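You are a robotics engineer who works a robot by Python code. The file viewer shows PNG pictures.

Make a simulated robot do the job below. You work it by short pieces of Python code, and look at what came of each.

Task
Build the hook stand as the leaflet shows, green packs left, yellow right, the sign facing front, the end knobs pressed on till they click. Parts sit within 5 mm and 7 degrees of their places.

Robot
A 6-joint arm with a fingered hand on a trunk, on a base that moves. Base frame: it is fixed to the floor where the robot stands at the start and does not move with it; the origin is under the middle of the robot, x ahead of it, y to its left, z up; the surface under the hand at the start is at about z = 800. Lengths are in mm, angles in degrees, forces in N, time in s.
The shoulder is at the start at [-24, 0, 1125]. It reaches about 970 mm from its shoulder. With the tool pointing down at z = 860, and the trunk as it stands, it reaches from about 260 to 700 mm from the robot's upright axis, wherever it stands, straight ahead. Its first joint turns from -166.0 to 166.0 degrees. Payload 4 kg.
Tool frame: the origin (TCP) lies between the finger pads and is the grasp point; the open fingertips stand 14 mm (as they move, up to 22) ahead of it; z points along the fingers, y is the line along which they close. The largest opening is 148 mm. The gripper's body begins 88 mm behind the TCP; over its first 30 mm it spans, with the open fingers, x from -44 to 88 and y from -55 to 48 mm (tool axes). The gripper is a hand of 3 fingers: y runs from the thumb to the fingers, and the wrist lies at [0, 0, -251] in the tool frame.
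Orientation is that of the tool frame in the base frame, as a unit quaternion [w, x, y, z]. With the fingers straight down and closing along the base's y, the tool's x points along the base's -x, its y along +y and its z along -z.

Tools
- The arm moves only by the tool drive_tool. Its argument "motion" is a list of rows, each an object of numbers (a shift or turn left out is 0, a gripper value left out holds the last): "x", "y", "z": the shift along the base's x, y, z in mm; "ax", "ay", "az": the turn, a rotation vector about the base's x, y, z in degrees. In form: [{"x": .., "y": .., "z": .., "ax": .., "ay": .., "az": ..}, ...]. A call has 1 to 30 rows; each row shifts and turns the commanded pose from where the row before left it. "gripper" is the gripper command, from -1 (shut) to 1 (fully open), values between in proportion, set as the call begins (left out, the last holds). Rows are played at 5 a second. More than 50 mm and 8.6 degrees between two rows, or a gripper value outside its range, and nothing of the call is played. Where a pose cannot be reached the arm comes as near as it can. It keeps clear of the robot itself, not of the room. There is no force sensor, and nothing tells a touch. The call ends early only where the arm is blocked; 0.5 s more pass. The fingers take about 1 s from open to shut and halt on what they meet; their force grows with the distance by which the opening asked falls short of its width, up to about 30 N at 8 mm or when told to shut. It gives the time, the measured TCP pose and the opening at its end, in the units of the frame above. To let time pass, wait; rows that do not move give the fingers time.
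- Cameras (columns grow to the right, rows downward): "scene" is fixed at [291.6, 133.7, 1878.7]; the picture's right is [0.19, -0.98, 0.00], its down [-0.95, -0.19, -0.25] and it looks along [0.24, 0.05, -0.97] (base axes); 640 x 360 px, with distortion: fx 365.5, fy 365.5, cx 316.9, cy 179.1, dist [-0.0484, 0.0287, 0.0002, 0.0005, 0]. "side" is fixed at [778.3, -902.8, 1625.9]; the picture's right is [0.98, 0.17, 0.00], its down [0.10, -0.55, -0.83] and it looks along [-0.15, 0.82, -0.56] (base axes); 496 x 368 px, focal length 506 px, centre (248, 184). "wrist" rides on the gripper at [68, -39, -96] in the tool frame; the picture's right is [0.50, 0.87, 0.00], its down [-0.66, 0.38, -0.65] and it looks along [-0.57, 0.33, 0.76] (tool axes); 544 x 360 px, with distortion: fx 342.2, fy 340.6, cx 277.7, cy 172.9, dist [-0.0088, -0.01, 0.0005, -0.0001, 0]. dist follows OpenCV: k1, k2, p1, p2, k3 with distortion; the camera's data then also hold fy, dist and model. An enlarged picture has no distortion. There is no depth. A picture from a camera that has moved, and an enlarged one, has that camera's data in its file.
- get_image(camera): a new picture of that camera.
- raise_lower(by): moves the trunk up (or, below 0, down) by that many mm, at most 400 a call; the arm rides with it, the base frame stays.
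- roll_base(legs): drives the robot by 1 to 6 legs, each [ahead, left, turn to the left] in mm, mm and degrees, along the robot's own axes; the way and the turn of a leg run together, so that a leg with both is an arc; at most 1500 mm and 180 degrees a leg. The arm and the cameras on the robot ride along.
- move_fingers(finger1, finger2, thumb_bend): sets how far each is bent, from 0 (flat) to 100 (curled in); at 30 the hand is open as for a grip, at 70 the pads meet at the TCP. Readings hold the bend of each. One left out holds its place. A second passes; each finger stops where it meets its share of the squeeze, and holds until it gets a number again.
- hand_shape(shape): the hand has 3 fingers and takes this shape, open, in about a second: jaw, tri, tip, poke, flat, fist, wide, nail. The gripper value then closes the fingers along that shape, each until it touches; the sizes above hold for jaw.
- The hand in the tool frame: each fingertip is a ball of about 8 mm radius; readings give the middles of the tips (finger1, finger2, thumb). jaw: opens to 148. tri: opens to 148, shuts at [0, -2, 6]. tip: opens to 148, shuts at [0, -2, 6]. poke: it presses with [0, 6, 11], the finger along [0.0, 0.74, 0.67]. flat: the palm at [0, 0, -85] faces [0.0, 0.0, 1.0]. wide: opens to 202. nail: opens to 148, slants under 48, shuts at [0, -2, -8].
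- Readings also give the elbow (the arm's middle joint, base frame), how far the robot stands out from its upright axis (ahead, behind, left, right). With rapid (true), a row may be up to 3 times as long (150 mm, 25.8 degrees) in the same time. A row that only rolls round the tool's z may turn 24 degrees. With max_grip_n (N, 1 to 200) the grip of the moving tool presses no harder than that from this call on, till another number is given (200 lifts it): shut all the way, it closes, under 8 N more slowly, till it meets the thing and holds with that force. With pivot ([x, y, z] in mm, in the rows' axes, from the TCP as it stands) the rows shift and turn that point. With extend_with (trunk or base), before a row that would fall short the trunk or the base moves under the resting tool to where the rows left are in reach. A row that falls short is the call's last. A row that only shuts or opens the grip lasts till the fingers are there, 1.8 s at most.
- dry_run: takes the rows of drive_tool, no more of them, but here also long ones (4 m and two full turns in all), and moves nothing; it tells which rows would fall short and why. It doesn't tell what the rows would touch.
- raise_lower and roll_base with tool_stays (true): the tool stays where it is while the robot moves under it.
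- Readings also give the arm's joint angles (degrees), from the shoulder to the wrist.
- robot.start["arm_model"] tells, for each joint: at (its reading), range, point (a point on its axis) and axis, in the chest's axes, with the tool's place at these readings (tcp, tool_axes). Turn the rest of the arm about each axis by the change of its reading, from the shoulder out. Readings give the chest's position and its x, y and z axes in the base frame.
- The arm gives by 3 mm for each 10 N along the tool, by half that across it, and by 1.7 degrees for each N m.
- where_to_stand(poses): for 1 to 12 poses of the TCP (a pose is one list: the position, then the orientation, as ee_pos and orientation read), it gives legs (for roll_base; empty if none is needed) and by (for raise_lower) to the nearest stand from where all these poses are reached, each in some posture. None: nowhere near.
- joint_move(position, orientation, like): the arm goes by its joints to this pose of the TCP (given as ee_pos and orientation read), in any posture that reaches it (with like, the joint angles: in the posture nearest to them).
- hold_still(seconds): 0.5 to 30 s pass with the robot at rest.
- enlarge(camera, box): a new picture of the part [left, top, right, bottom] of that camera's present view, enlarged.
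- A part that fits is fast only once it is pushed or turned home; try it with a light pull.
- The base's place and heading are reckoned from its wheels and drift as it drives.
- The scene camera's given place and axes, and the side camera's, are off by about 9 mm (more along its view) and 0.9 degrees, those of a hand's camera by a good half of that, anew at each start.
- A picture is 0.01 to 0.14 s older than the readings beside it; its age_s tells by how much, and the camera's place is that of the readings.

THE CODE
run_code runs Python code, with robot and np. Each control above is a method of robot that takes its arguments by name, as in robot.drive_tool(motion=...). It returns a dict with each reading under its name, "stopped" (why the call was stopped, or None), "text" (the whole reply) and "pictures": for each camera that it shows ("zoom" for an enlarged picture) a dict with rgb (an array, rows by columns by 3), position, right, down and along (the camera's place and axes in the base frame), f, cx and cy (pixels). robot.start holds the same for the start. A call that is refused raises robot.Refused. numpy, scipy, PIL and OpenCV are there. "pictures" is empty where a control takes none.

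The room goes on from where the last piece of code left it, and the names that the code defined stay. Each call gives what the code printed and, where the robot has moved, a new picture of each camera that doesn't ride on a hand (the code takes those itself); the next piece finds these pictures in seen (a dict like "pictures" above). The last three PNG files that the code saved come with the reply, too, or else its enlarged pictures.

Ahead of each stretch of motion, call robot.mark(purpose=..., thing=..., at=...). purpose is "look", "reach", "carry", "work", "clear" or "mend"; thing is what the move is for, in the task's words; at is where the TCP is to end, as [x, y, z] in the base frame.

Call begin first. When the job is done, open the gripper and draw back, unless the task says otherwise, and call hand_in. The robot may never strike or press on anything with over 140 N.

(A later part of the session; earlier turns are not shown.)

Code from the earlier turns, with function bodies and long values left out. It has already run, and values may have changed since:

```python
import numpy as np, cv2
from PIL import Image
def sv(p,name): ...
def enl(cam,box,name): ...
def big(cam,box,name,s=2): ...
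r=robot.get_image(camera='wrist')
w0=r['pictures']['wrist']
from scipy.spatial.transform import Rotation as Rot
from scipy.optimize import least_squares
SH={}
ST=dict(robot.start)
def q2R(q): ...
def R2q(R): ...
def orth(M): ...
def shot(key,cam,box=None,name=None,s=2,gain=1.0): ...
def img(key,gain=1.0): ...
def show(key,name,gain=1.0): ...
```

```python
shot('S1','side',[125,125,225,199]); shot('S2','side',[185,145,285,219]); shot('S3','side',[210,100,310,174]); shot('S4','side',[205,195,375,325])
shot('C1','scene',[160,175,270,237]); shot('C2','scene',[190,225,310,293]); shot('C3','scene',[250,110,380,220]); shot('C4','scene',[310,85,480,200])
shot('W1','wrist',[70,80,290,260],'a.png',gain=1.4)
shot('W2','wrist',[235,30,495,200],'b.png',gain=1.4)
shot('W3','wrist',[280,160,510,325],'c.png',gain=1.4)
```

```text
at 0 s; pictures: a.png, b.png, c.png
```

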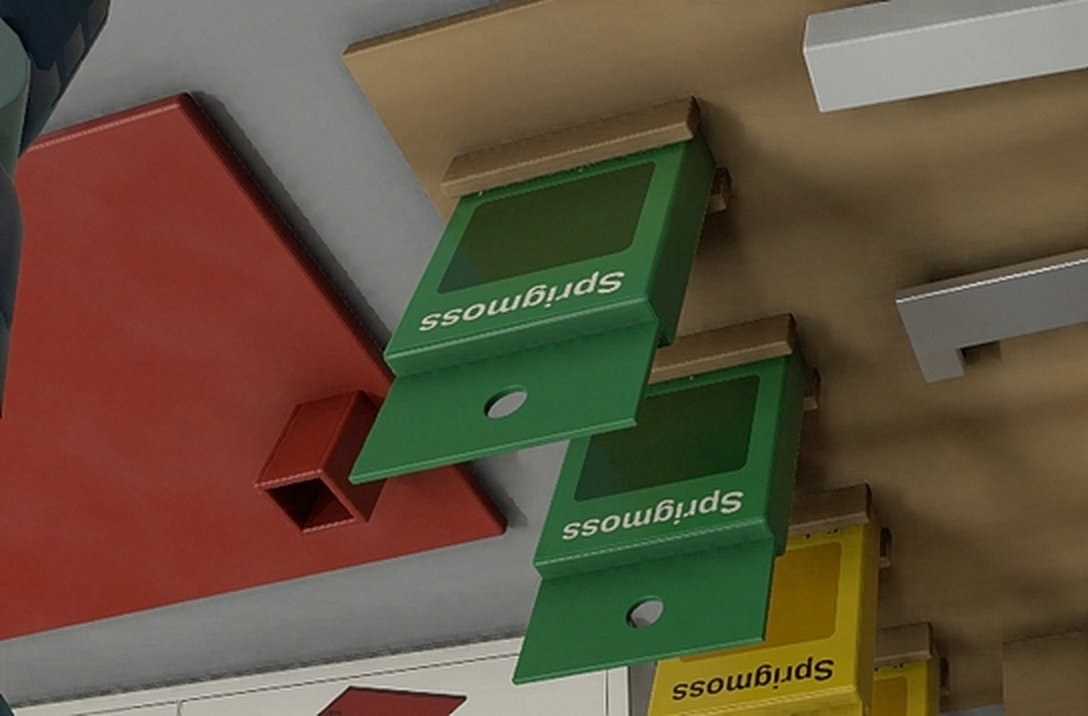

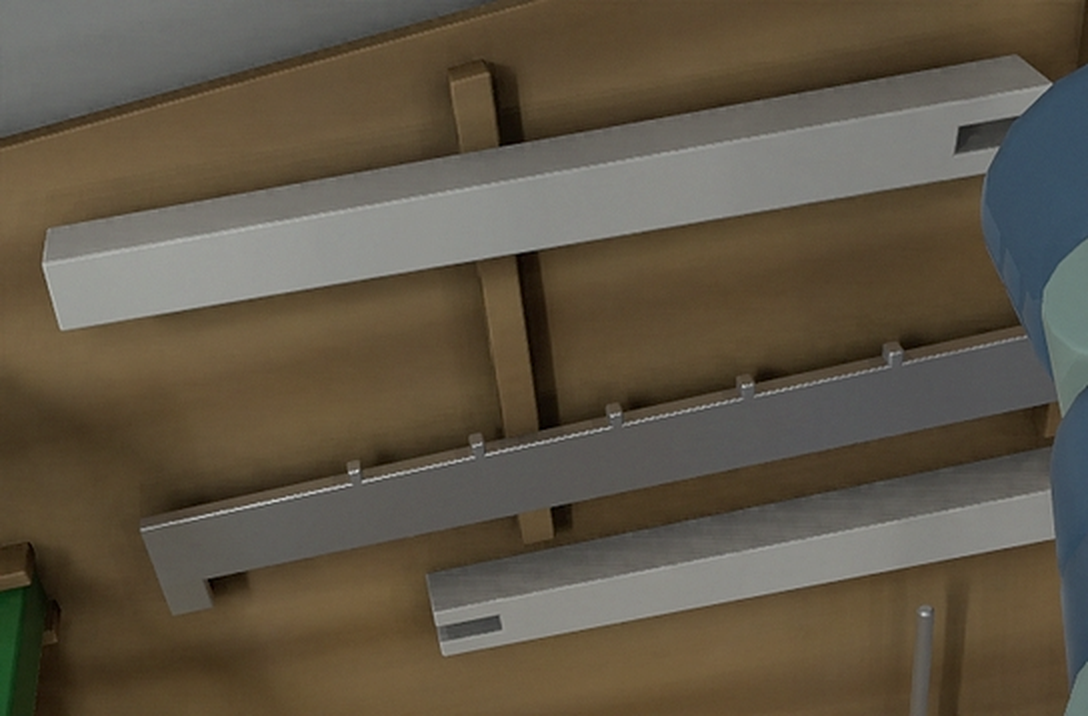

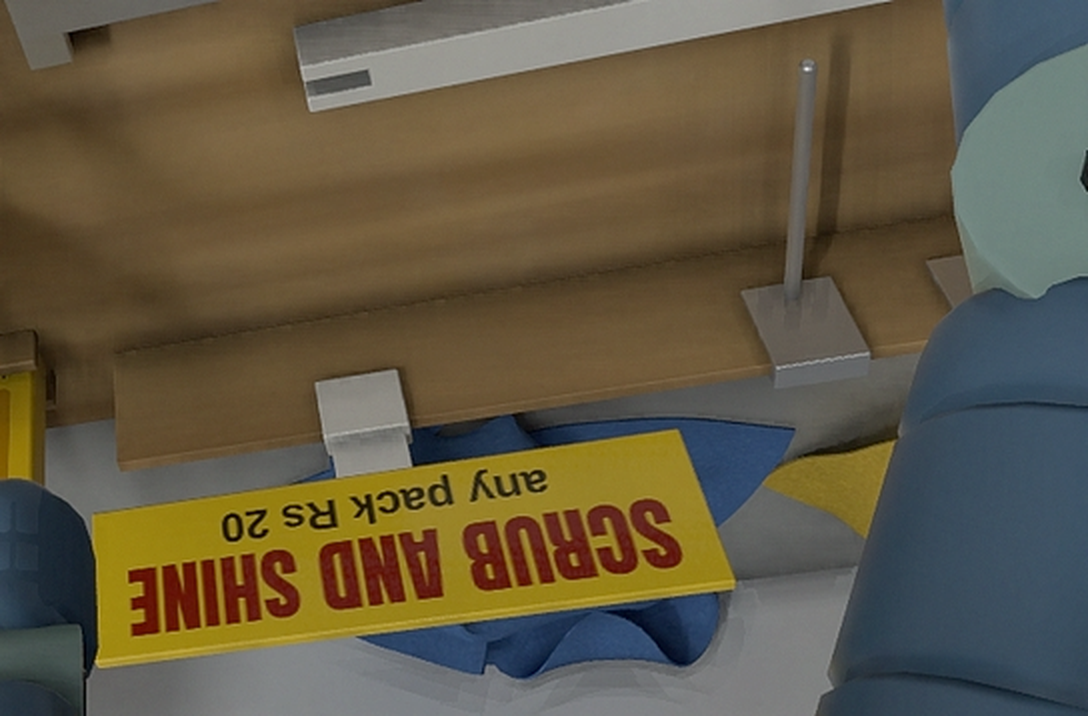

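```python
OBS={}
def ob(n,**k):
    OBS.setdefault(n,{}).update(k)
ob('bFL',S4=(75,259),C4=(504,698),W1=(181,102)); ob('bFR',S4=(546,712),C4=(1007,328)); ob('bBR',S4=(924,487),C4=(752,39)); ob('bBL',S4=(427,98),C4=(257,388),W1=(503,533))
ob('sLFL',S4=(301,103),C4=(378,479),W1=(322,473)); ob('sLFR',S4=(338,126),C4=(422,449),W1=(256,485)); ob('sLBR',S4=(384,107),C4=(391,411),W1=(302,533)); ob('sLBL',S4=(347,82),C4=(346,441),W1=(366,520))
ob('sRFL',S4=(716,450),C4=(820,163)); ob('sRFR',S4=(765,484),C4=(861,134)); ob('sRBR',S4=(815,458),C4=(827,96)); ob('sRBL',S4=(766,425),C4=(785,126))
ob('pA_pF',S1=(584,662),W2=(43,264)); ob('pA_pB',S1=(646,643),W2=(61,330),hand_c=(589,100)); ob('pA_slB',C2=(611,412),W2=(954,155),S1=(333,307))
ob('pA_sB',C2=(534,431),S1=(330,276)); ob('pA_sF',C2=(567,492),S1=(273,290))
ob('pB_pB',C2=(52,197),S1=(583,89)); ob('pB_pF',C2=(88,253),S1=(532,104)); ob('pB_sB',C1=(1192,250),S1=(961,394),W2=(444,657)); ob('pB_sF',C1=(1227,306),S1=(909,412),W2=(435,614))
ob('pB_slB',C1=(1141,314),W2=(501,630),S1=(912,373))
ob('barLF',C2=(193,415),S1=(391,159)); ob('barLB',C2=(124,305),S1=(489,129)); ob('barRF',C3=(535,594),W2=(141,531)); ob('barRB',C3=(491,531),W2=(173,615),S2=(409,367)); ob('barRB2',C3=(468,545),W2=(213,607),S2=(386,347))
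ob('h1tip',C1=(470,659),S1=(674,102)); ob('h2tip',C1=(673,521),S1=(766,175),W3=(807,67))
ob('h2FL',C1=(368,192),S3=(173,238),W3=(870,356)); ob('h2FR',C1=(467,125),S3=(222,273),W3=(776,369)); ob('h2BR',C1=(444,89),S3=(248,264),W3=(777,388)); ob('h2BL',C1=(344,156),S3=(199,229),W3=(867,375))
ob('h1FL',C1=(161,327),S3=(78,172)); ob('h1FR',C1=(261,259),S3=(125,207)); ob('h1BR',C1=(238,224),S3=(151,198)); ob('h1BL',C1=(137,292),S3=(103,164))
ob('h2botR',C1=(510,151),S3=(223,360),W3=(741,291)); ob('h2botL',C1=(412,216),W3=(832,277)); ob('h2root',C1=(457,183),W3=(792,297),S3=(196,332))
ob('sgTR',S3=(673,364),W3=(96,660)); ob('sgTL',S3=(289,119),W3=(735,580)); ob('sgBR',W3=(93,515),C3=(319,186)); ob('sgBL',S3=(290,268),W3=(678,430))
ob('G1TL',S2=(167,210),W1=(636,423),C3=(684,611)); ob('G1TR',S2=(323,337),W1=(351,481),C3=(836,509)); ob('G1h',S2=(243,327),W1=(505,402),C3=(769,567))
ob('G2TL',S2=(438,117),W1=(764,639),C3=(566,446)); ob('G2TR',S2=(598,236),W1=(513,682),C3=(716,345)); ob('G2h',S2=(515,228),W1=(644,612),C3=(649,405))
ob('Y1TL',S2=(694,28),C3=(453,284)); ob('Y1TR',S2=(859,139),C3=(601,188),w0z=(122,331)); ob('Y1h',S2=(771,135),C3=(532,249),w0z=(280,243))
ob('Y2TL',S3=(687,390),C3=(342,130)); ob('Y2TR',S3=(856,496),C3=(489,35),w0z=(254,497)); ob('Y2h',S3=(765,493),C3=(423,99))
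ob('trFR',C3=(924,641),W1=(343,55),S4=(12,196))
ob('k1top',S1=(256,241),C2=(405,545)); ob('k2top',S2=(655,428),C3=(574,376))
ob('leafBL',S4=(509,39),C4=(146,308))
KNOWN=[] # (shot, uv, xyz, sigma_mm)
def tips_world(st):
    R=q2R(st['orientation']); return np.array(st['ee_pos'])+np.array(st['fingertips'])@R.T
tw=tips_world(ST)
for i,(a,b) in enumerate([((328,470),(387,600)),((708,503),(490,100)),((385,643),(868,428))]):
    KNOWN.append(('hand_s',a,tw[i],2.0)); KNOWN.append(('hand_c',b,tw[i],1.5))
CAL={'scene':np.zeros(6),'side':np.zeros(6),'wrist':np.zeros(6)}
def campose(p,cal=None):
    cal=CAL if cal is None else cal
    R=orth(np.array([p['right'],p['down'],p['along']]).T); d=cal[p['cam']]
    return np.array(p['position'])+R@d[:3], R@Rot.from_rotvec(np.radians(d[3:])).as_matrix()
def proj(key,X,cal=None):
    p=SH[key]; c,R=campose(p,cal); Y=(np.atleast_2d(X)-c)@R
    x=Y[:,0]/Y[:,2]; y=Y[:,1]/Y[:,2]
    if 'dist' in p:
        k1,k2,p1,p2,k3=p['dist']; r2=x*x+y*y; g=1+k1*r2+k2*r2*r2
        x,y=x*g+2*p1*x*y+p2*(r2+2*x*x), y*g+p1*(r2+2*y*y)+2*p2*x*y
    uv=np.c_[p['f']*x+p['cx'],p.get('fy',p['f'])*y+p['cy']]*p['s']
    return uv if np.ndim(X)>1 else uv[0]
def ray(key,uv,cal=None):
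    p=SH[key]; c,R=campose(p,cal); u,v=np.array(uv)/p['s']
    x,y=(u-p['cx'])/p['f'],(v-p['cy'])/p.get('fy',p['f'])
    if 'dist' in p:
        x,y=cv2.undistortPoints(np.array([[[x,y]]],float),np.eye(3),np.array(p['dist'],float))[0,0]
    d=R@np.array([x,y,1.]); return c,d/np.linalg.norm(d)
def tri(o,cal=None):
    A=np.zeros((3,3)); b=np.zeros(3)
    for k,uv in o.items():
        c,d=ray(k,uv,cal); M=np.eye(3)-np.outer(d,d); A+=M; b+=M@c
    X=np.linalg.solve(A,b); e=[]
    for k,uv in o.items():
        c,d=ray(k,uv,cal); e.append(np.linalg.norm(np.cross(X-c,d)))
    return X,np.array(e)
def onz(key,uv,z):
    c,d=ray(key,uv); return c+d*(z-c[2])/d[2]
LEVEL=[['bFL','bFR','bBR','bBL'],['sLFL','sLFR','sLBR','sLBL','sRFL','sRFR','sRBR','sRBL'],['barLF','barLB','barRF','barRB','barRB2'],['G1h','G2h','Y1h','Y2h'],['pB_pB','pB_pF','pB_sB','pB_sF']]
def ba():
    names=[n for n in OBS if len(OBS[n])>1]
    def res(x):
        cal={'scene':x[:6],'side':x[6:12],'wrist':x[12:18]}; r=[]; P={}
        pc={}
        for n in names:
            A=np.zeros((3,3)); b=np.zeros(3); rs=[]
            for k,uv in OBS[n].items():
                c,d=ray(k,uv,cal); M=np.eye(3)-np.outer(d,d); A+=M; b+=M@c; rs.append((c,M))
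            X=np.linalg.solve(A,b); P[n]=X
            for c,M in rs: r+=list(M@(X-c)/0.5)
        for k,uv,X,s in KNOWN:
            c,d=ray(k,uv,cal); r+=list(np.cross(X-c,d)/s)
        for L in LEVEL:
            z=np.array([P[n][2] for n in L]); r+=list((z-z.mean())/0.5)
        r+=list(x[:12]/np.array([6,6,9,.6,.6,.6]*2)); r+=list(x[12:]/np.array([3,3,4,.35,.35,.35]))
        return np.array(r)
    s=least_squares(res,np.r_[CAL['scene'],CAL['side'],CAL['wrist']],loss='soft_l1')
    CAL['scene'],CAL['side'],CAL['wrist']=s.x[:6],s.x[6:12],s.x[12:]
    print(CAL,s.cost, np.sqrt(np.diag(np.linalg.inv(s.jac.T@s.jac))))
ba()
PT={}
for n in OBS:
    PT[n],e=tri(OBS[n]); print(n,PT[n],e)
for k,uv,X,s in KNOWN:
    c,d=ray(k,uv); print(k,np.linalg.norm(np.cross(X-c,d)))
```

```text
{'scene': array([-1.97,  4.29, 10.37, -0.59, -1.28,  0.79]), 'side': array([-1.42, -2.05, 18.41,  0.16, -0.8 , -0.53]), 'wrist': array([ 2.37, -7.3 ,  0.49, -0.17, -0.38, -0.5 ])} 77.92569064270423 [ 2.49  3.01  6.76  0.18  0.17  0.25  4.96  2.76 11.33  0.1   0.22  0.18  1.41  1.41  1.64  0.16  0.21  0.2 ]
bFL [513.81  35.18 810.48] [0.69 0.88 0.36]
bFR [ 741.55 -178.8   812.69] [0.15 0.15]
bBR [874.73 -37.01 812.04] [0.12 0.12]
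bBL [646.35 177.7  811.41] [0.31 0.31 0.16]
sLFL [598.82 111.85 851.52] [0.79 0.76 0.91]
sLFR [616.96  94.76 852.39] [1.3  0.58 0.82]
sLBR [633.87 112.78 851.63] [1.9  1.55 0.47]
sLBL [615.32 130.22 851.15] [0.74 1.03 0.46]
sRFL [793.2  -71.42 849.95] [0.88 0.88]
sRFR [811.61 -88.47 851.71] [0.15 0.15]
sRBR [829.37 -70.17 850.81] [0.09 0.09]
sRBL [810.85 -52.68 848.39] [0.37 0.37]
pA_pF [389.34 181.13 841.58] [0.05 0.05]
pA_pB [403.28 193.4  841.56] [0.1  0.25 0.25]
pA_slB [257.71 352.3  839.44] [0.26 0.18 0.42]
pA_sB [249.27 371.81 838.09] [0.02 0.02]
pA_sF [235.58 359.29 838.81] [0.09 0.09]
pB_pB [284.7  517.96 829.94] [0.14 0.14]
pB_pF [271.81 504.   830.43] [0.12 0.12]
pB_sB [453.01 353.44 830.65] [0.1  0.08 0.14]
pB_sF [440.37 341.13 830.08] [0.5  0.31 0.47]
pB_slB [435.18 362.56 830.09] [0.52 0.28 0.53]
barLF [235.64 466.11 826.51] [0.01 0.01]
barLB [260.29 492.26 826.13] [0.05 0.05]
barRF [459.87 247.36 827.45] [0.11 0.11]
barRB [484.89 272.71 825.8 ] [0.22 0.28 0.15]
barRB2 [476.22 281.78 825.59] [0.47 0.43 0.18]
h1tip [319.52 506.17 834.82] [0.33 0.33]
h2tip [361.94 465.16 834.37] [0.25 0.35 0.11]
h2FL [425.07 550.75 863.83] [0.32 0.21 0.12]
h2FR [445.93 531.3  862.99] [0.17 0.15 0.15]
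h2BR [453.16 539.39 863.  ] [0.49 0.27 0.41]
h2BL [432.45 558.78 863.75] [0.25 0.23 0.33]
h1FL [382.84 592.16 863.69] [0.12 0.12]
h1FR [403.78 573.04 862.11] [0.05 0.05]
h1BR [411.02 580.9  862.34] [0.25 0.25]
h1BL [389.85 600.39 863.48] [0.25 0.25]
h2botR [445.91 531.21 830.78] [0.3  0.19 0.29]
h2botL [425.04 551.74 830.59] [0.24 0.24]
h2root [434.94 540.42 836.12] [0.09 0.71 0.64]
sgTR [614.43 373.04 930.71] [0.3 0.3]
sgTL [473.55 509.51 930.63] [0.04 0.04]
sgBR [613.64 372.32 878.58] [0.09 0.09]
sgBL [473.39 509.06 878.49] [0.24 0.24]
G1TL [446.49 175.34 933.43] [0.68 0.52 0.69]
G1TR [499.55 123.4  933.62] [0.78 0.43 0.94]
G1h [472.93 147.14 917.7 ] [0.35 1.1  1.23]
G2TL [504.58 235.22 932.95] [0.43 0.29 0.38]
G2TR [557.87 183.16 933.44] [0.34 0.34 0.44]
G2h [531.09 207.47 917.52] [0.32 0.75 0.85]
Y1TL [563.31 294.81 933.2 ] [0.53 0.53]
Y1TR [616.18 243.02 933.66] [0.56 0.48 0.13]
Y1h [589.23 268.22 917.22] [0.21 0.4  0.28]
Y2TL [621.43 354.89 933.27] [0.4 0.4]
Y2TR [674.74 302.87 933.66] [0.23 0.18 0.15]
Y2h [647.37 327.48 917.86] [0.08 0.08]
trFR [474.25  72.93 809.47] [0.48 0.22 0.32]
k1top [213.92 400.47 830.45] [0.06 0.06]
k2top [560.99 249.38 830.12] [0.13 0.13]
leafBL [678.55 239.65 806.39] [0.69 0.69]
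hand_s 0.8725536569496822
hand_c 0.9841741671743419
hand_s 1.6831493570432208
hand_c 0.9298553309745808
hand_s 0.30327848563441956
hand_c 2.520054800524791
at 0 s; pictures: none, as the robot has not moved
```

```python
shot('Sf','side',None,'a.png',gain=1.6); shot('Cf','scene',None,'b.png',gain=1.6)
shot('Stop','side',[250,0,496,120],'c.png',gain=1.8)
TH=np.radians(-43.6)
def mkT(th): return np.array([[np.cos(th),-np.sin(th),0],[np.sin(th),np.cos(th),0],[0,0,1]])
TT=mkT(TH)
def uvz(X): return np.array(X)@TT
for n in PT: print(n,uvz(PT[n]),end='; ')
print()
print('cams',uvz(campose(SH['Cf'])[0]),uvz(campose(SH['Sf'])[0]))
print('table corner',uvz(onz('C4',(1257,286),804)),uvz(onz('C4',(655,714),804)))
```

```text
bFL [347.82 379.81 810.48]; bFR [660.31 381.9  812.69]; bBR [658.98 576.43 812.04]; bBL [345.53 574.42 811.41]; sLFL [356.51 493.96 851.52]; sLFR [381.44 494.09 852.39]; sLBR [381.26 518.8  851.63]; sLBL [355.8  518.64 851.15]; sRFL [623.66 495.29 849.95]; sRFR [648.75 495.64 851.71]; sRBR [649.   521.14 850.81]; sRBL [623.52 521.03 848.39]; pA_pF [157.04 399.66 841.58]; pA_pB [158.67 418.16 841.56]; pA_slB [-56.33 432.85 839.44]; pA_sB [-75.9  441.16 838.09]; pA_sF [-77.17 422.65 838.81]; pB_pB [-151.02  571.43  829.94]; pB_pF [-150.73  552.43  830.43]; pB_sB [ 84.32 568.36 830.65]; pB_sF [ 83.66 550.72 830.08]; pB_slB [ 65.11 562.66 830.09]; barLF [-150.8   500.04  826.51]; barLB [-150.98  535.99  826.13]; barRF [162.44 496.27 827.45]; barRB [163.08 531.88 825.8 ]; barRB2 [150.55 532.47 825.59]; h1tip [-117.68  586.9   834.82]; h2tip [-58.68 586.45 834.37]; h2FL [-71.98 691.97 863.83]; h2FR [-43.46 692.27 862.99]; h2BR [-43.81 703.11 863.  ]; h2BL [-72.17 702.88 863.75]; h1FL [-131.12  692.84  863.69]; h1FR [-102.77  693.43  862.11]; h1BR [-102.95  704.12  862.34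]; h1BL [-131.72  703.63  863.48]; h2botR [-43.42 692.2  830.78]; h2botL [-72.69 692.67 830.59]; h2root [-57.71 691.3  836.12]; sgTR [187.7  693.87 930.71]; sgTL [ -8.44 695.55 930.63]; sgBR [187.62 692.81 878.58]; sgBL [ -8.25 695.11 878.49]; G1TL [202.42 434.89 933.43]; G1TR [276.67 433.86 933.62]; G1h [241.01 432.7  917.7 ]; G2TL [203.19 518.31 932.95]; G2TR [277.68 517.35 933.44]; G2h [241.52 516.49 917.52]; Y1TL [204.63 601.96 933.2 ]; Y1TR [278.63 600.92 933.66]; Y1h [241.73 600.58 917.22]; Y2TL [205.28 685.55 933.27]; Y2TR [279.76 684.64 933.66]; Y2h [242.97 683.6  917.86]; trFR [293.15 379.87 809.47]; k1top [-121.26  437.54  830.45]; k2top [234.27 567.46 830.12]; leafBL [326.12 641.49 806.39]; 
cams [ 116.43  297.75 1867.59] [1172.15 -108.48 1617.31]
table corner [778.4  327.06 804.  ] [403.27 332.69 804.  ]
at 0 s; pictures: a.png, b.png, c.png
```

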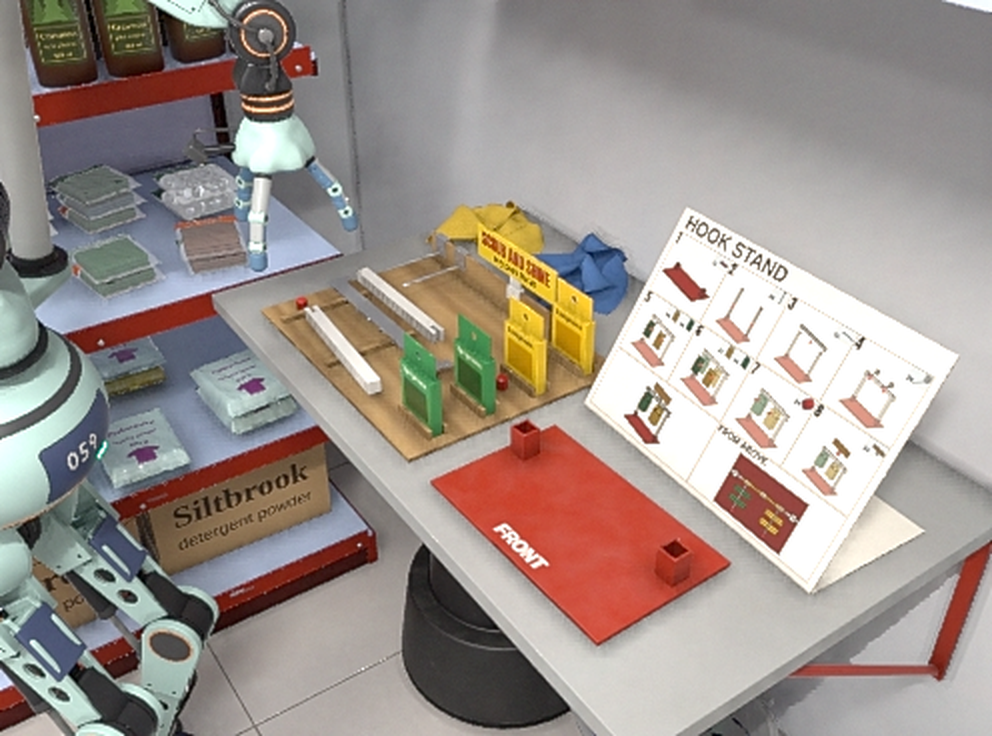

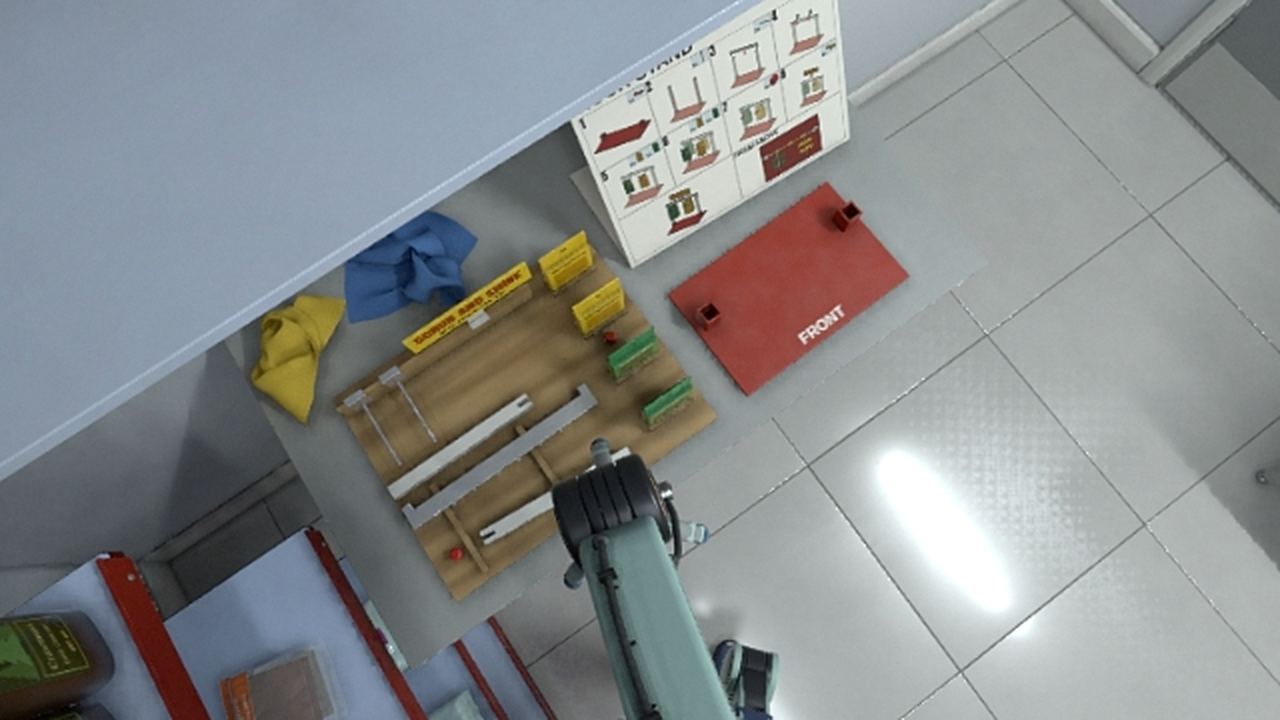

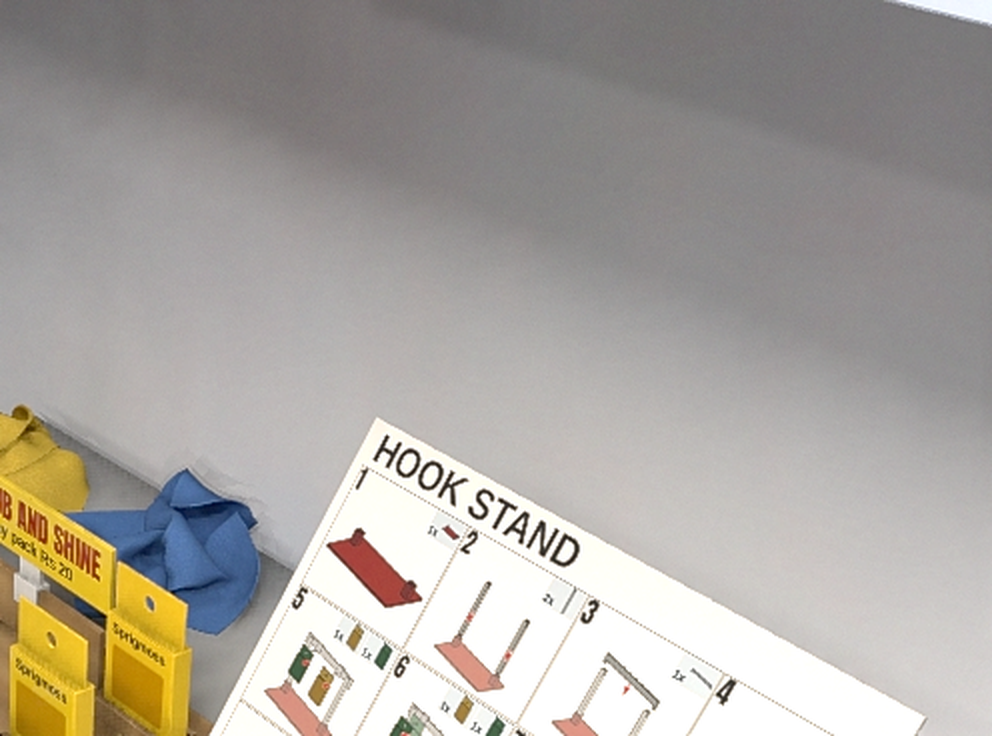

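```python
c,d1=ray('Cf',(0,480)); c,d2=ray('Cf',(770,0)); n=np.cross(d1,d2)
for uv in [(887,0),(992,25)]:
    c2,d=ray('Stop',uv); t=((c-c2)@n)/(d@n); print('cab edge',uvz(c2+t*d))
print('wall/table',uvz(onz('Sf',(992,478),804)),uvz(onz('Sf',(900,435),804)),'table FL',uvz(onz('Sf',(213,297),804)))
print('leaf top',uvz(tri({'Sf':(688,208),'Cf':(560,95)})[0]))
print('bin',[uvz(onz('Sf',uv,0)) for uv in [(403,650),(450,712),(520,728)]])
print('shelf foot',[uvz(onz('Sf',uv,0)) for uv in [(376,560),(100,690)]])
print('shelf corner',tri({'Sf':(342,256),'Cf':(308,530)}),uvz(tri({'Sf':(342,256),'Cf':(308,530)})[0]))
print('shelf corner2',uvz(tri({'Sf':(316,62),'Cf':(125,556)})[0]))
AM=robot.start['arm_model']
AX=np.array(AM['axis']); AP=np.array(AM['point']); A0=np.array(AM['at']); ARG=np.array(AM['range'])
T0R=orth(np.array(AM['tool_axes']).T); T0p=np.array(AM['tcp'])
JI=[0,1,3,4,5,6]
def fk(q,pts=False):
    R=np.eye(3); t=np.zeros(3); P=[]
    for i in JI:
        P.append(R@AP[i]+t)
        Ri=Rot.from_rotvec(AX[i]/np.linalg.norm(AX[i])*np.radians(q[i]-A0[i])).as_matrix()
        t=R@(AP[i]-Ri@AP[i])+t; R=R@Ri
    return (R@T0p+t,R@T0R,np.array(P)) if pts else (R@T0p+t,R@T0R)
for q in ([0,0,0,0,0,0,0],[0,0,0,90,0,0,0],A0):
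    p,R,P=fk(np.array(q,float),True); print(p,'\n',R,'\n',P)
```

```text
cab edge [ 780.95  526.87 1448.68]
cab edge [ 819.03  525.96 1448.86]
wall/table [738.95 955.49 804.  ] [618.17 936.51 804.  ] table FL [-251.76  341.22  804.  ]
leaf top [ 335.2   795.22 1062.83]
bin [array([-68.43, 540.29,   0.  ]), array([112.41, 535.9 ,   0.  ]), array([218.46, 623.44,   0.  ])]
shelf foot [array([-323.43,  623.1 ,    0.  ]), array([-325.17,    7.68,    0.  ])]
shelf corner (array([199.9 , 634.83, 783.9 ]), array([1.49, 1.49])) [-293.03  597.58  783.9 ]
shelf corner2 [-336.1   598.86 1116.77]
[ 30.22  -0.06 970.72] 
 [[ 0. -1.  0.]
 [ 1.  0. -0.]
 [ 0.  0.  1.]] 
 [[  30.      0.   -167.5 ]
 [  30.      0.      0.  ]
 [  68.1     0.01  374.43]
 [  30.19    0.01  485.02]
 [  30.13    0.    720.02]
 [  30.2     0.03  790.02]]
[664.4   -0.04 412.31] 
 [[ 0.  0.  1.]
 [ 1.  0. -0.]
 [-0.  1. -0.]] 
 [[  30.      0.   -167.5 ]
 [  30.      0.      0.  ]
 [  68.1     0.01  374.43]
 [ 178.7     0.01  412.35]
 [ 413.69    0.01  412.4 ]
 [ 483.7     0.05  412.33]]
[360.2 169.7 -13.2] 
 [[-0.99  0.    0.13]
 [ 0.    1.   -0.  ]
 [-0.13  0.   -0.99]] 
 [[  30.     0.  -167.5]
 [  30.     0.     0. ]
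 [  50.8   11.9  375.6]
 [ 150.4   68.8  353. ]
 [ 327.   169.7  235.3]
 [ 336.2  169.7  165.9]]
at 0 s; pictures: none, as the robot has not moved
```

```python
shot('L1','side',[352,222,410,288],'a.png',gain=1.5)
shot('L2','scene',[370,52,420,96],'b.png',gain=1.8)
shot('sockL','scene',[340,146,368,168],'c.png',gain=2.2)
for k in ('L1','L2','sockL'): print(SH[k]['f'])
for uv in [(404,285),(515,210),(633,127),(741,51)]: print('nib',uvz(onz('C2',uv,826.3)))
for uv in [(354,472),(477,446),(616,416),(746,387),(894,354)]: print('nibW',uvz(onz('W2',uv,826.3)))
for uv in [(272,187),(301,170),(552,641),(583,624)]: print('stickL',uvz(onz('C2',uv,821)))
for uv in [(1134,441),(1163,424)]: print('stickR',uvz(onz('C1',uv,821)))
for uv in [(450,80),(488,73),(524,543),(553,538)]: print('stickRW',uvz(onz('W2',uv,821)))
```

```text
2818.7
2920.2
5611.0
nib [-86.06 495.83 826.3 ]
nib [-50.67 495.05 826.3 ]
nib [-12.26 494.97 826.3 ]
nib [ 23.19 494.89 826.3 ]
nibW [ 97.32 493.34 826.3 ]
nibW [ 62.06 494.   826.3 ]
nibW [ 23.5  494.51 826.3 ]
nibW [-11.36 494.66 826.3 ]
nibW [-49.65 494.83 826.3 ]
stickL [-102.57  540.43  821.  ]
stickL [-93.63 539.68 821.  ]
stickL [-104.63  394.91  821.  ]
stickL [-95.51 393.74 821.  ]
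stickR [ 44.9  538.47 821.  ]
stickR [ 53.26 537.77 821.  ]
stickRW [ 52.33 390.68 821.  ]
stickRW [ 43.39 391.52 821.  ]
stickRW [ 53.45 537.32 821.  ]
stickRW [ 44.78 537.77 821.  ]
at 0 s; pictures: a.png, b.png, c.png
```

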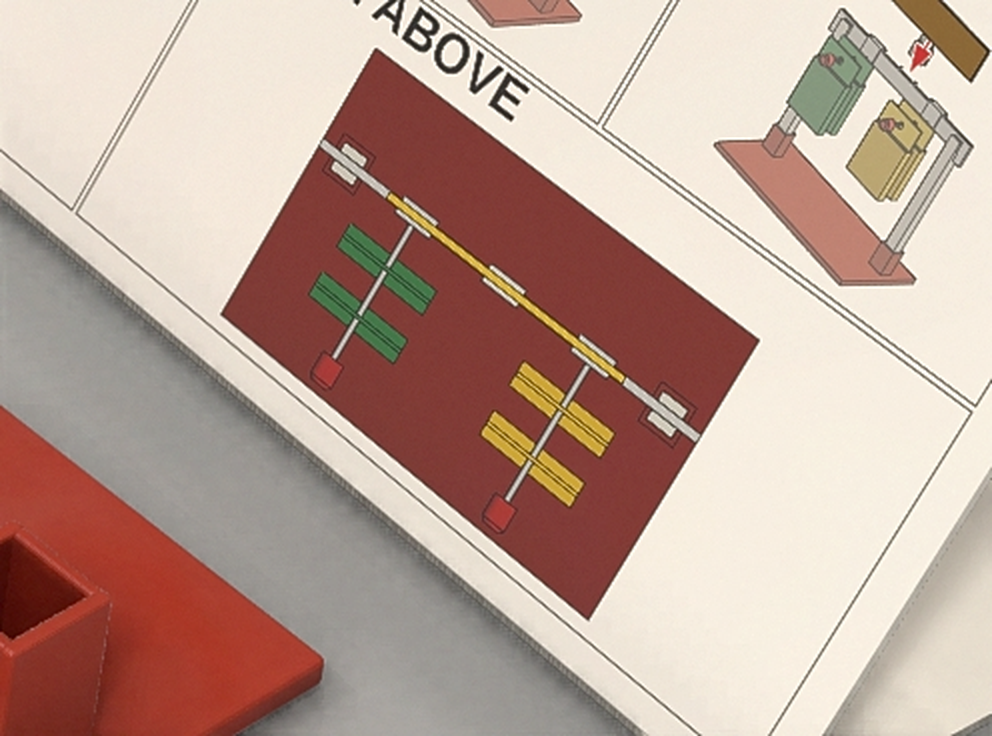

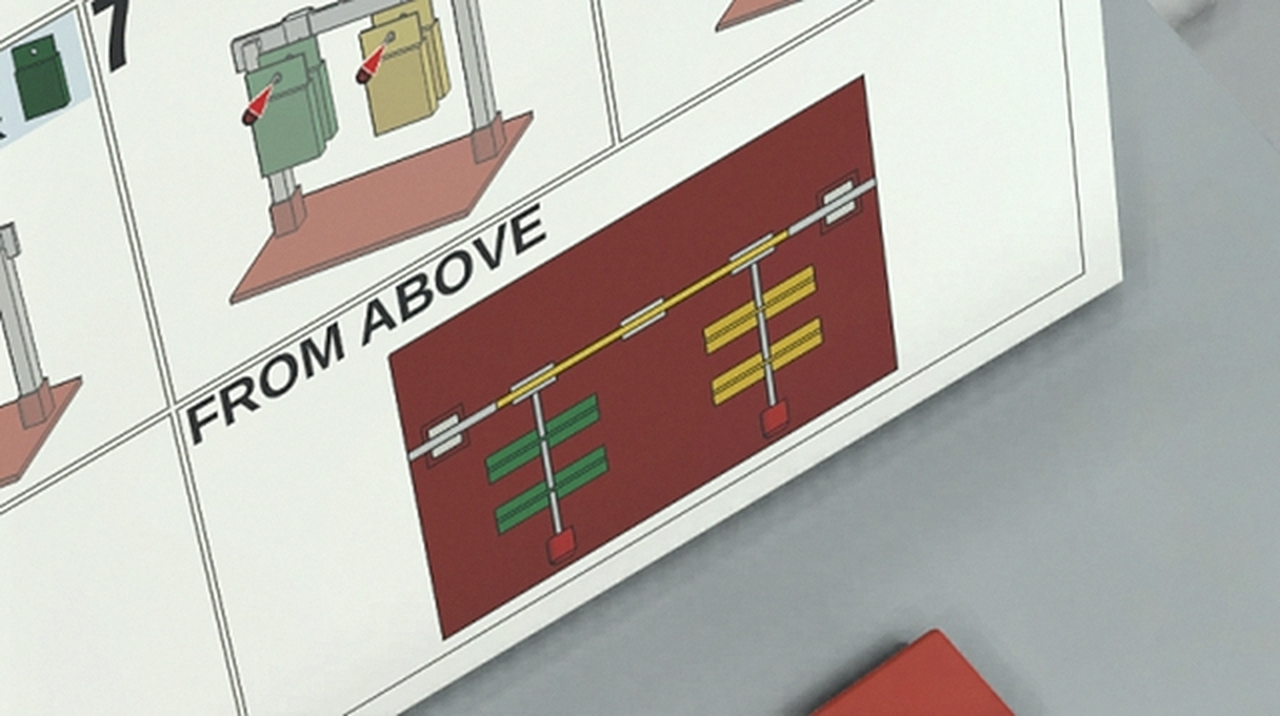

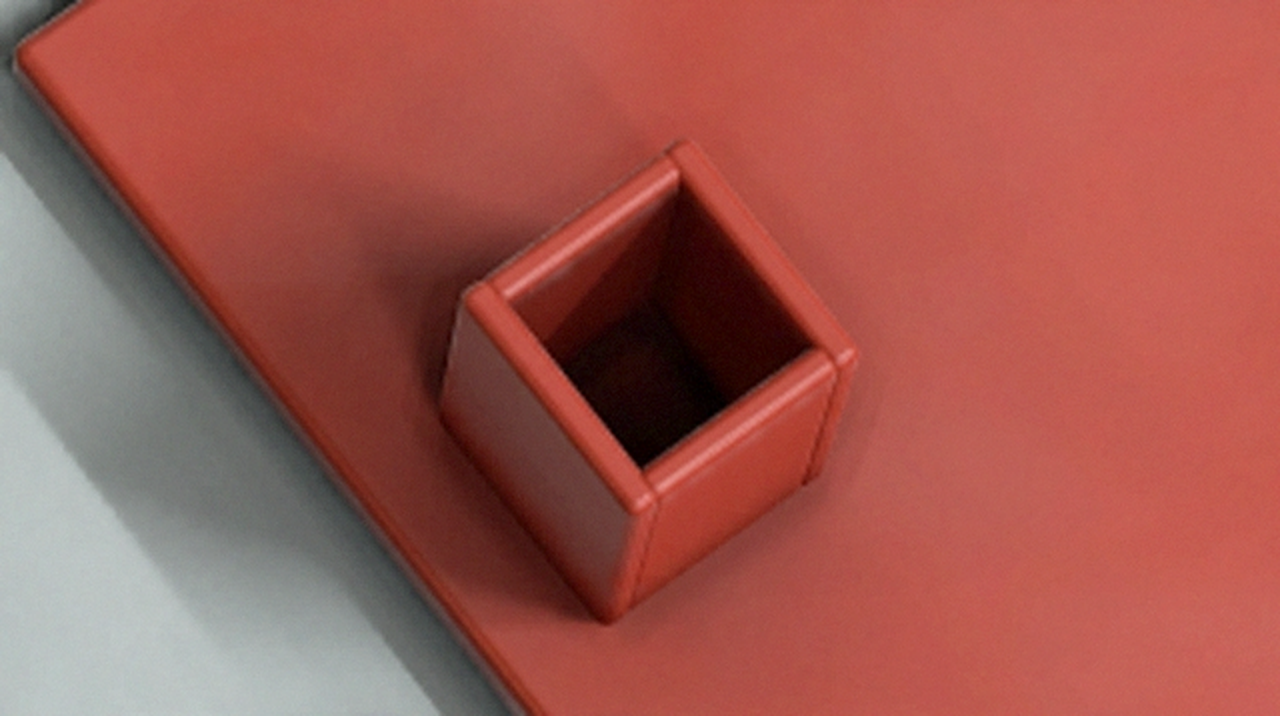

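```python
outs=[]
for key,src in (('L1',[(375,48),(759,340),(588,620),(221,314)]),('L2',[(389,355),(863,74),(898,368),(443,640)])):
    W,H=313,194.5; k=3.5
    Hm=cv2.getPerspectiveTransform(np.float32(src),np.float32([(0,0),(W*k,0),(W*k,H*k),(0,H*k)]))
    o=cv2.warpPerspective(np.array(img(key,1.5)),Hm,(int(W*k),int(H*k)))
    outs.append(o)
    pts={'L1':[(350,162),(669,413),(417,216),(504,286),(595,355),(387,268),(358,317),(562,409),(532,458),(327,368),(499,512)],'L2':[(444,436),(839,202),(533,380),(643,318),(752,254),(542,438),(552,489),(760,309),(767,361),(562,544),(775,418)]}[key]
    q=cv2.perspectiveTransform(np.float32([pts]),Hm)[0]/k
    print(np.c_[q[:,0]-W/2,q[:,1]-q[:2,1].mean()].T)
Image.fromarray(outs[0]).save('a.png')
```

```text
[[-131.64  132.64  -73.11    0.72   74.1   -72.8   -72.95   73.82   73.54  -73.58   73.26]
 [  -0.12    0.12    0.56    1.37    0.17   37.81   73.4    38.32   73.17  110.98  111.79]]
[[-132.79  131.78  -73.13    0.09   73.18  -73.66  -72.84   73.47   73.38  -72.44   73.5 ]
 [  -0.27    0.27   -2.14   -0.07    0.43   36.62   72.     37.14   72.15  110.44  111.24]]
at 0 s; pictures: a.png
```

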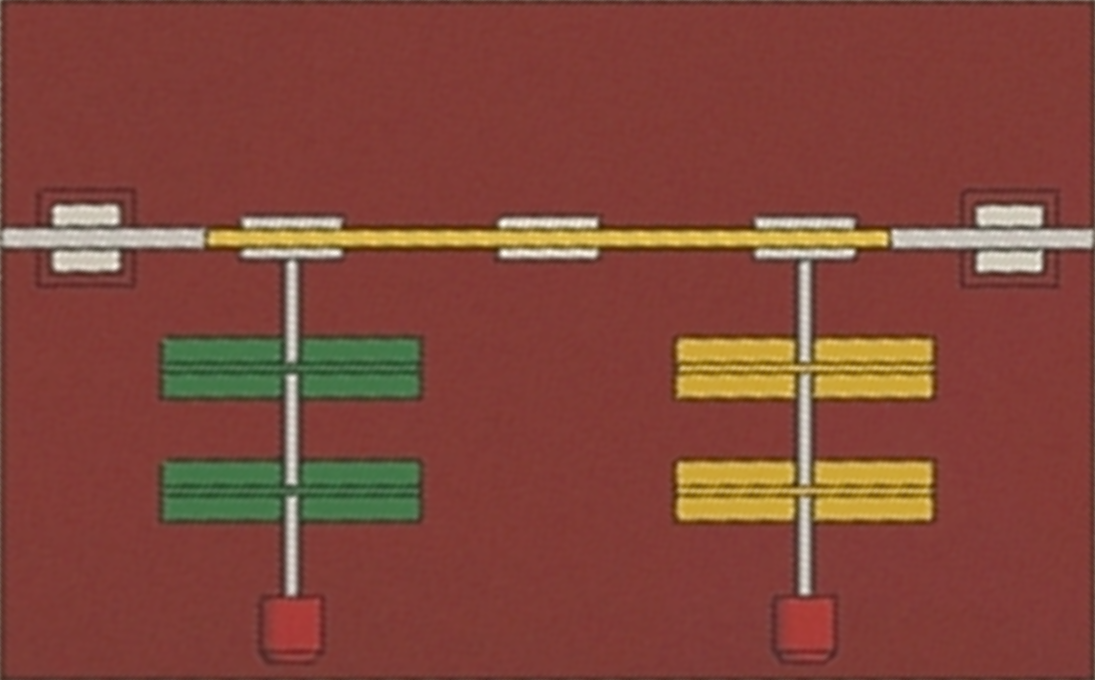

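```python
c,d=ray('Sf',(108,420)); t=-(c[:2]@d[:2])/(d[:2]@d[:2]); X=c+t*d; print('torso silhouette',X,np.linalg.norm(X[:2]))
c,d=ray('Sf',(218,610)); t=-(c[:2]@d[:2])/(d[:2]@d[:2]); X=c+t*d; print('knee silhouette',X,np.linalg.norm(X[:2]))
U_,V_,Z_=np.eye(3)
def ori(z,x):
    z=np.array(z,float); z/=np.linalg.norm(z); x=np.array(x,float); x-=z*(x@z); x/=np.linalg.norm(x); return np.array([x,np.cross(z,x),z]).T
def rv(v): return Rot.from_rotvec(np.radians(np.array(v,float))).as_matrix()
def ik(p,R,q0,chest):
    cp,cR=chest; pl=cR.T@(p-cp); Rl=cR.T@R
    def res(x):
        q=np.zeros(7); q[JI]=x; a,b=fk(q); return np.r_[a-pl,200*Rot.from_matrix(b@Rl.T).as_rotvec(),1e-3*(x-np.array(q0)[JI])]
    lo,hi=ARG[JI,0],ARG[JI,1]
    s=least_squares(res,np.clip(np.array(q0)[JI],lo+1e-3,hi-1e-3),bounds=(lo,hi)); q=np.zeros(7); q[JI]=s.x
    return q,np.linalg.norm(s.fun[:6])
def chest_of(st): return np.array(st['chest position']),orth(np.array(st['chest axes']).T)
def interp(p0,R0,p1,R1,n):
    w=Rot.from_matrix(R1@R0.T).as_rotvec()
    return [(p0+(p1-p0)*t,Rot.from_rotvec(w*t).as_matrix()@R0) for t in np.linspace(0,1,n+1)[1:]]
DN=ori(-Z_,-U_); DP=ori(-Z_,U_)
seq=[('pBpick',(10,560,832),DP),('lift',(150,540,1080),DP),('pRplace',(625,508,1030),ori(U_,Z_)),('back',(330,470,1100),rv((0,0,0))@ori(U_-Z_,-V_)),
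('pApick',(-27,430,842),DN),('up',(100,430,1100),ori(U_-Z_,-V_)),('pLplace',(357,508,1040),ori(U_,Z_)),('back',(200,470,1100),ori(U_-Z_,-V_)),
('barpick',(6,512,836),DN),('up',(200,400,1100),ori(V_-Z_,-V_-Z_)),('barplace',(502,496,1070),ori(V_,U_)),('back',(200,400,1100),ori(V_-Z_,-V_-Z_)),
('h1pick',(-117,697,880),DN),('hLplace',(429,508,1080),DN),('hRplace',(576,508,1080),DN),('Y2',(243,685,960),DN),('G1',(243,433,940),DN),('packRfront',(576,380,1040),DN),
('k1',(-121,437,833),DN),('knobL',(429,370,1020),ori(V_,-U_)),('knobR',(576,370,1020),ori(V_,-U_)),('sign',(90,697,930),rv((0,-40,0))@DN),('signpl',(502,508,1150),rv((0,-40,0))@DN)]
def trial(U0,V0):
    cp,cR=chest_of(ST); cp=cp+TT@np.array([U0,V0,0]); q=A0.copy(); p0=np.array(ST['ee_pos'])+TT@np.array([U0,V0,0]); R0=q2R(ST['orientation'])
    for n,p,R in seq:
        p=TT@np.array(p,float); R=TT@R; em=0; m5=999
        for a,b in interp(p0,R0,p,R,8):
            q,e=ik(a,b,q,(cp,cR)); em=max(em,e); m5=min(m5,abs(q[5]))
        P=fk(q,True)[2]; print('%-10s'%n,q.round(0),'err %.0f/%.0f minq6 %.0f'%(e,em,m5),'elbow',uvz(cR@P[2]+cp).round(0)); p0,R0=p,R
trial(125,65)
```

```text
torso silhouette [ 74.35  55.22 827.14] 92.61395859741653
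knee silhouette [147.81  94.33 445.55] 175.34792113901867
pBpick     [ -57.   43.    0.  100.  -12.   34. -160.] err 0/0 minq6 34 elbow [  79.  349. 1350.]
lift       [ -46.   15.    0.   98.  -10.   61. -172.] err 18/18 minq6 36 elbow [ 141.  216. 1461.]
pRplace    [ -16.   47.    0.   96. -118.   77. -117.] err 0/6 minq6 57 elbow [ 280.  327. 1311.]
back       [-42.  10.   0. 115. -60.  63. -58.] err 0/0 minq6 63 elbow [ 150.  184. 1474.]
pApick     [-66.  33.   0. 124. -20.  21.  37.] err 0/0 minq6 21 elbow [  58.  298. 1403.]
up         [-75.  14.   0. 115. -46.  81. -39.] err 0/0 minq6 33 elbow [  82.  191. 1473.]
pLplace    [ -46.   42.    0.  112.  -93.   95. -111.] err 0/0 minq6 84 elbow [ 134.  350. 1349.]
back       [-60.  13.   0. 114. -53.  74. -49.] err 0/0 minq6 74 elbow [ 113.  196. 1472.]
barpick    [-59.  39.   0. 110. -14.  28.  24.] err 0/0 minq6 28 elbow [  78.  330. 1374.]
up         [ -21.  -23.    0.  147.   55.   19. -165.] err 19/19 minq6 8 elbow [  97.  -17. 1496.]
barplace   [  17.   35.    0.  117.  -64.  -82. -160.] err 0/30 minq6 10 elbow [ 353.  183. 1378.]
back       [ -21.  -23.    0.  147. -125.  -19.   15.] err 19/22 minq6 19 elbow [  97.  -17. 1496.]
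h1pick     [-66.  63.   0.  49.  -8.  65.  22.] err 0/11 minq6 3 elbow [   4.  391. 1242.]
hLplace    [-12.  24.   0.  81.  -2.  68. -34.] err 0/0 minq6 54 elbow [ 243.  230. 1426.]
hRplace    [ -1.  42.   0.  49.  -0.  82. -45.] err 0/0 minq6 69 elbow [ 328.  264. 1341.]
Y2         [-35.  47.   0.  62.  -5.  65.  -9.] err 0/0 minq6 65 elbow [ 186.  360. 1321.]
G1         [-28.  16.   0. 123.  -6.  34. -14.] err 0/0 minq6 34 elbow [ 186.  214. 1455.]
packRfront [  9.  28.   0.  81.   1.  64. -56.] err 0/0 minq6 37 elbow [ 307.  194. 1410.]
k1         [-76.  39.   0. 115. -17.  25.  46.] err 0/0 minq6 23 elbow [   0.  303. 1381.]
knobL      [ -17.   46.    0.  147. -164.  115.  172.] err 179/179 minq6 14 elbow [ 276.  326. 1317.]
knobR      [  -5.   31.    0.  139. -164.   83.  172.] err 213/213 minq6 83 elbow [ 286.  245. 1393.]
sign       [-62.  60.   0.  55. -46.  79.  33.] err 0/168 minq6 28 elbow [  29.  392. 1256.]
signpl     [-21.  17.   0.  91. -48.  56.  -1.] err 0/0 minq6 56 elbow [ 203.  209. 1453.]
at 0 s; pictures: none, as the robot has not moved
```

```python
for k in SH: SH[k]['epoch']=0
KN0=list(KNOWN)
def upd(r):
    for k,v in r.items():
        if k not in('pictures',): ST[k]=v
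    return r
tgt=TT@np.array([130,75,0.])
robot.mark(purpose='reach',thing='the posts',at=[float(ST['ee_pos'][0]+tgt[0]),float(ST['ee_pos'][1]+tgt[1]),1068])
r=upd(robot.roll_base(legs=[[round(float(tgt[0]),1),round(float(tgt[1]),1),0]]))
print(r['text'])
shot('hand_s1','side',[150,55,250,160],'a.png',gain=1.3)
shot('W4','wrist',None,'b.png',gain=1.4)
shot('hand_c1','scene',[270,150,380,245],'c.png',gain=1.5)
```

```text
time: 1.7
ee_pos: [448.3, 131.2, 1069.0]
orientation: [0.0, 0.001, 1.0, -0.001]
finger_gap: 147.8
shape: jaw
bend: [30.0, 30.0, 30.0]
fingertips: [[71.2, 40.6, 5.8], [-71.2, 41.1, 5.6], [-0.1, -81.5, 5.3]]
joint angles: [-29.7, -2.2, 0.0, 122.2, -4.7, 53.4, -57.7]
elbow: [194.5, -24.1, 1493.2]
trunk travel left (down, up): [-275.0, 42.0]
robot x, y, heading: [150.3, -37.1, 0.1]
stands out: [384.0, 277.0, 333.0, 260.0]
chest position: [93.7, -37.2, 1130.1]
chest axes: [[0.9911, -0.0021, -0.1328], [0.0021, 1.0, 0.0002], [0.1328, -0.0004, 0.9911]]
at 2 s; pictures: scene, side, a.png, b.png, c.png
```

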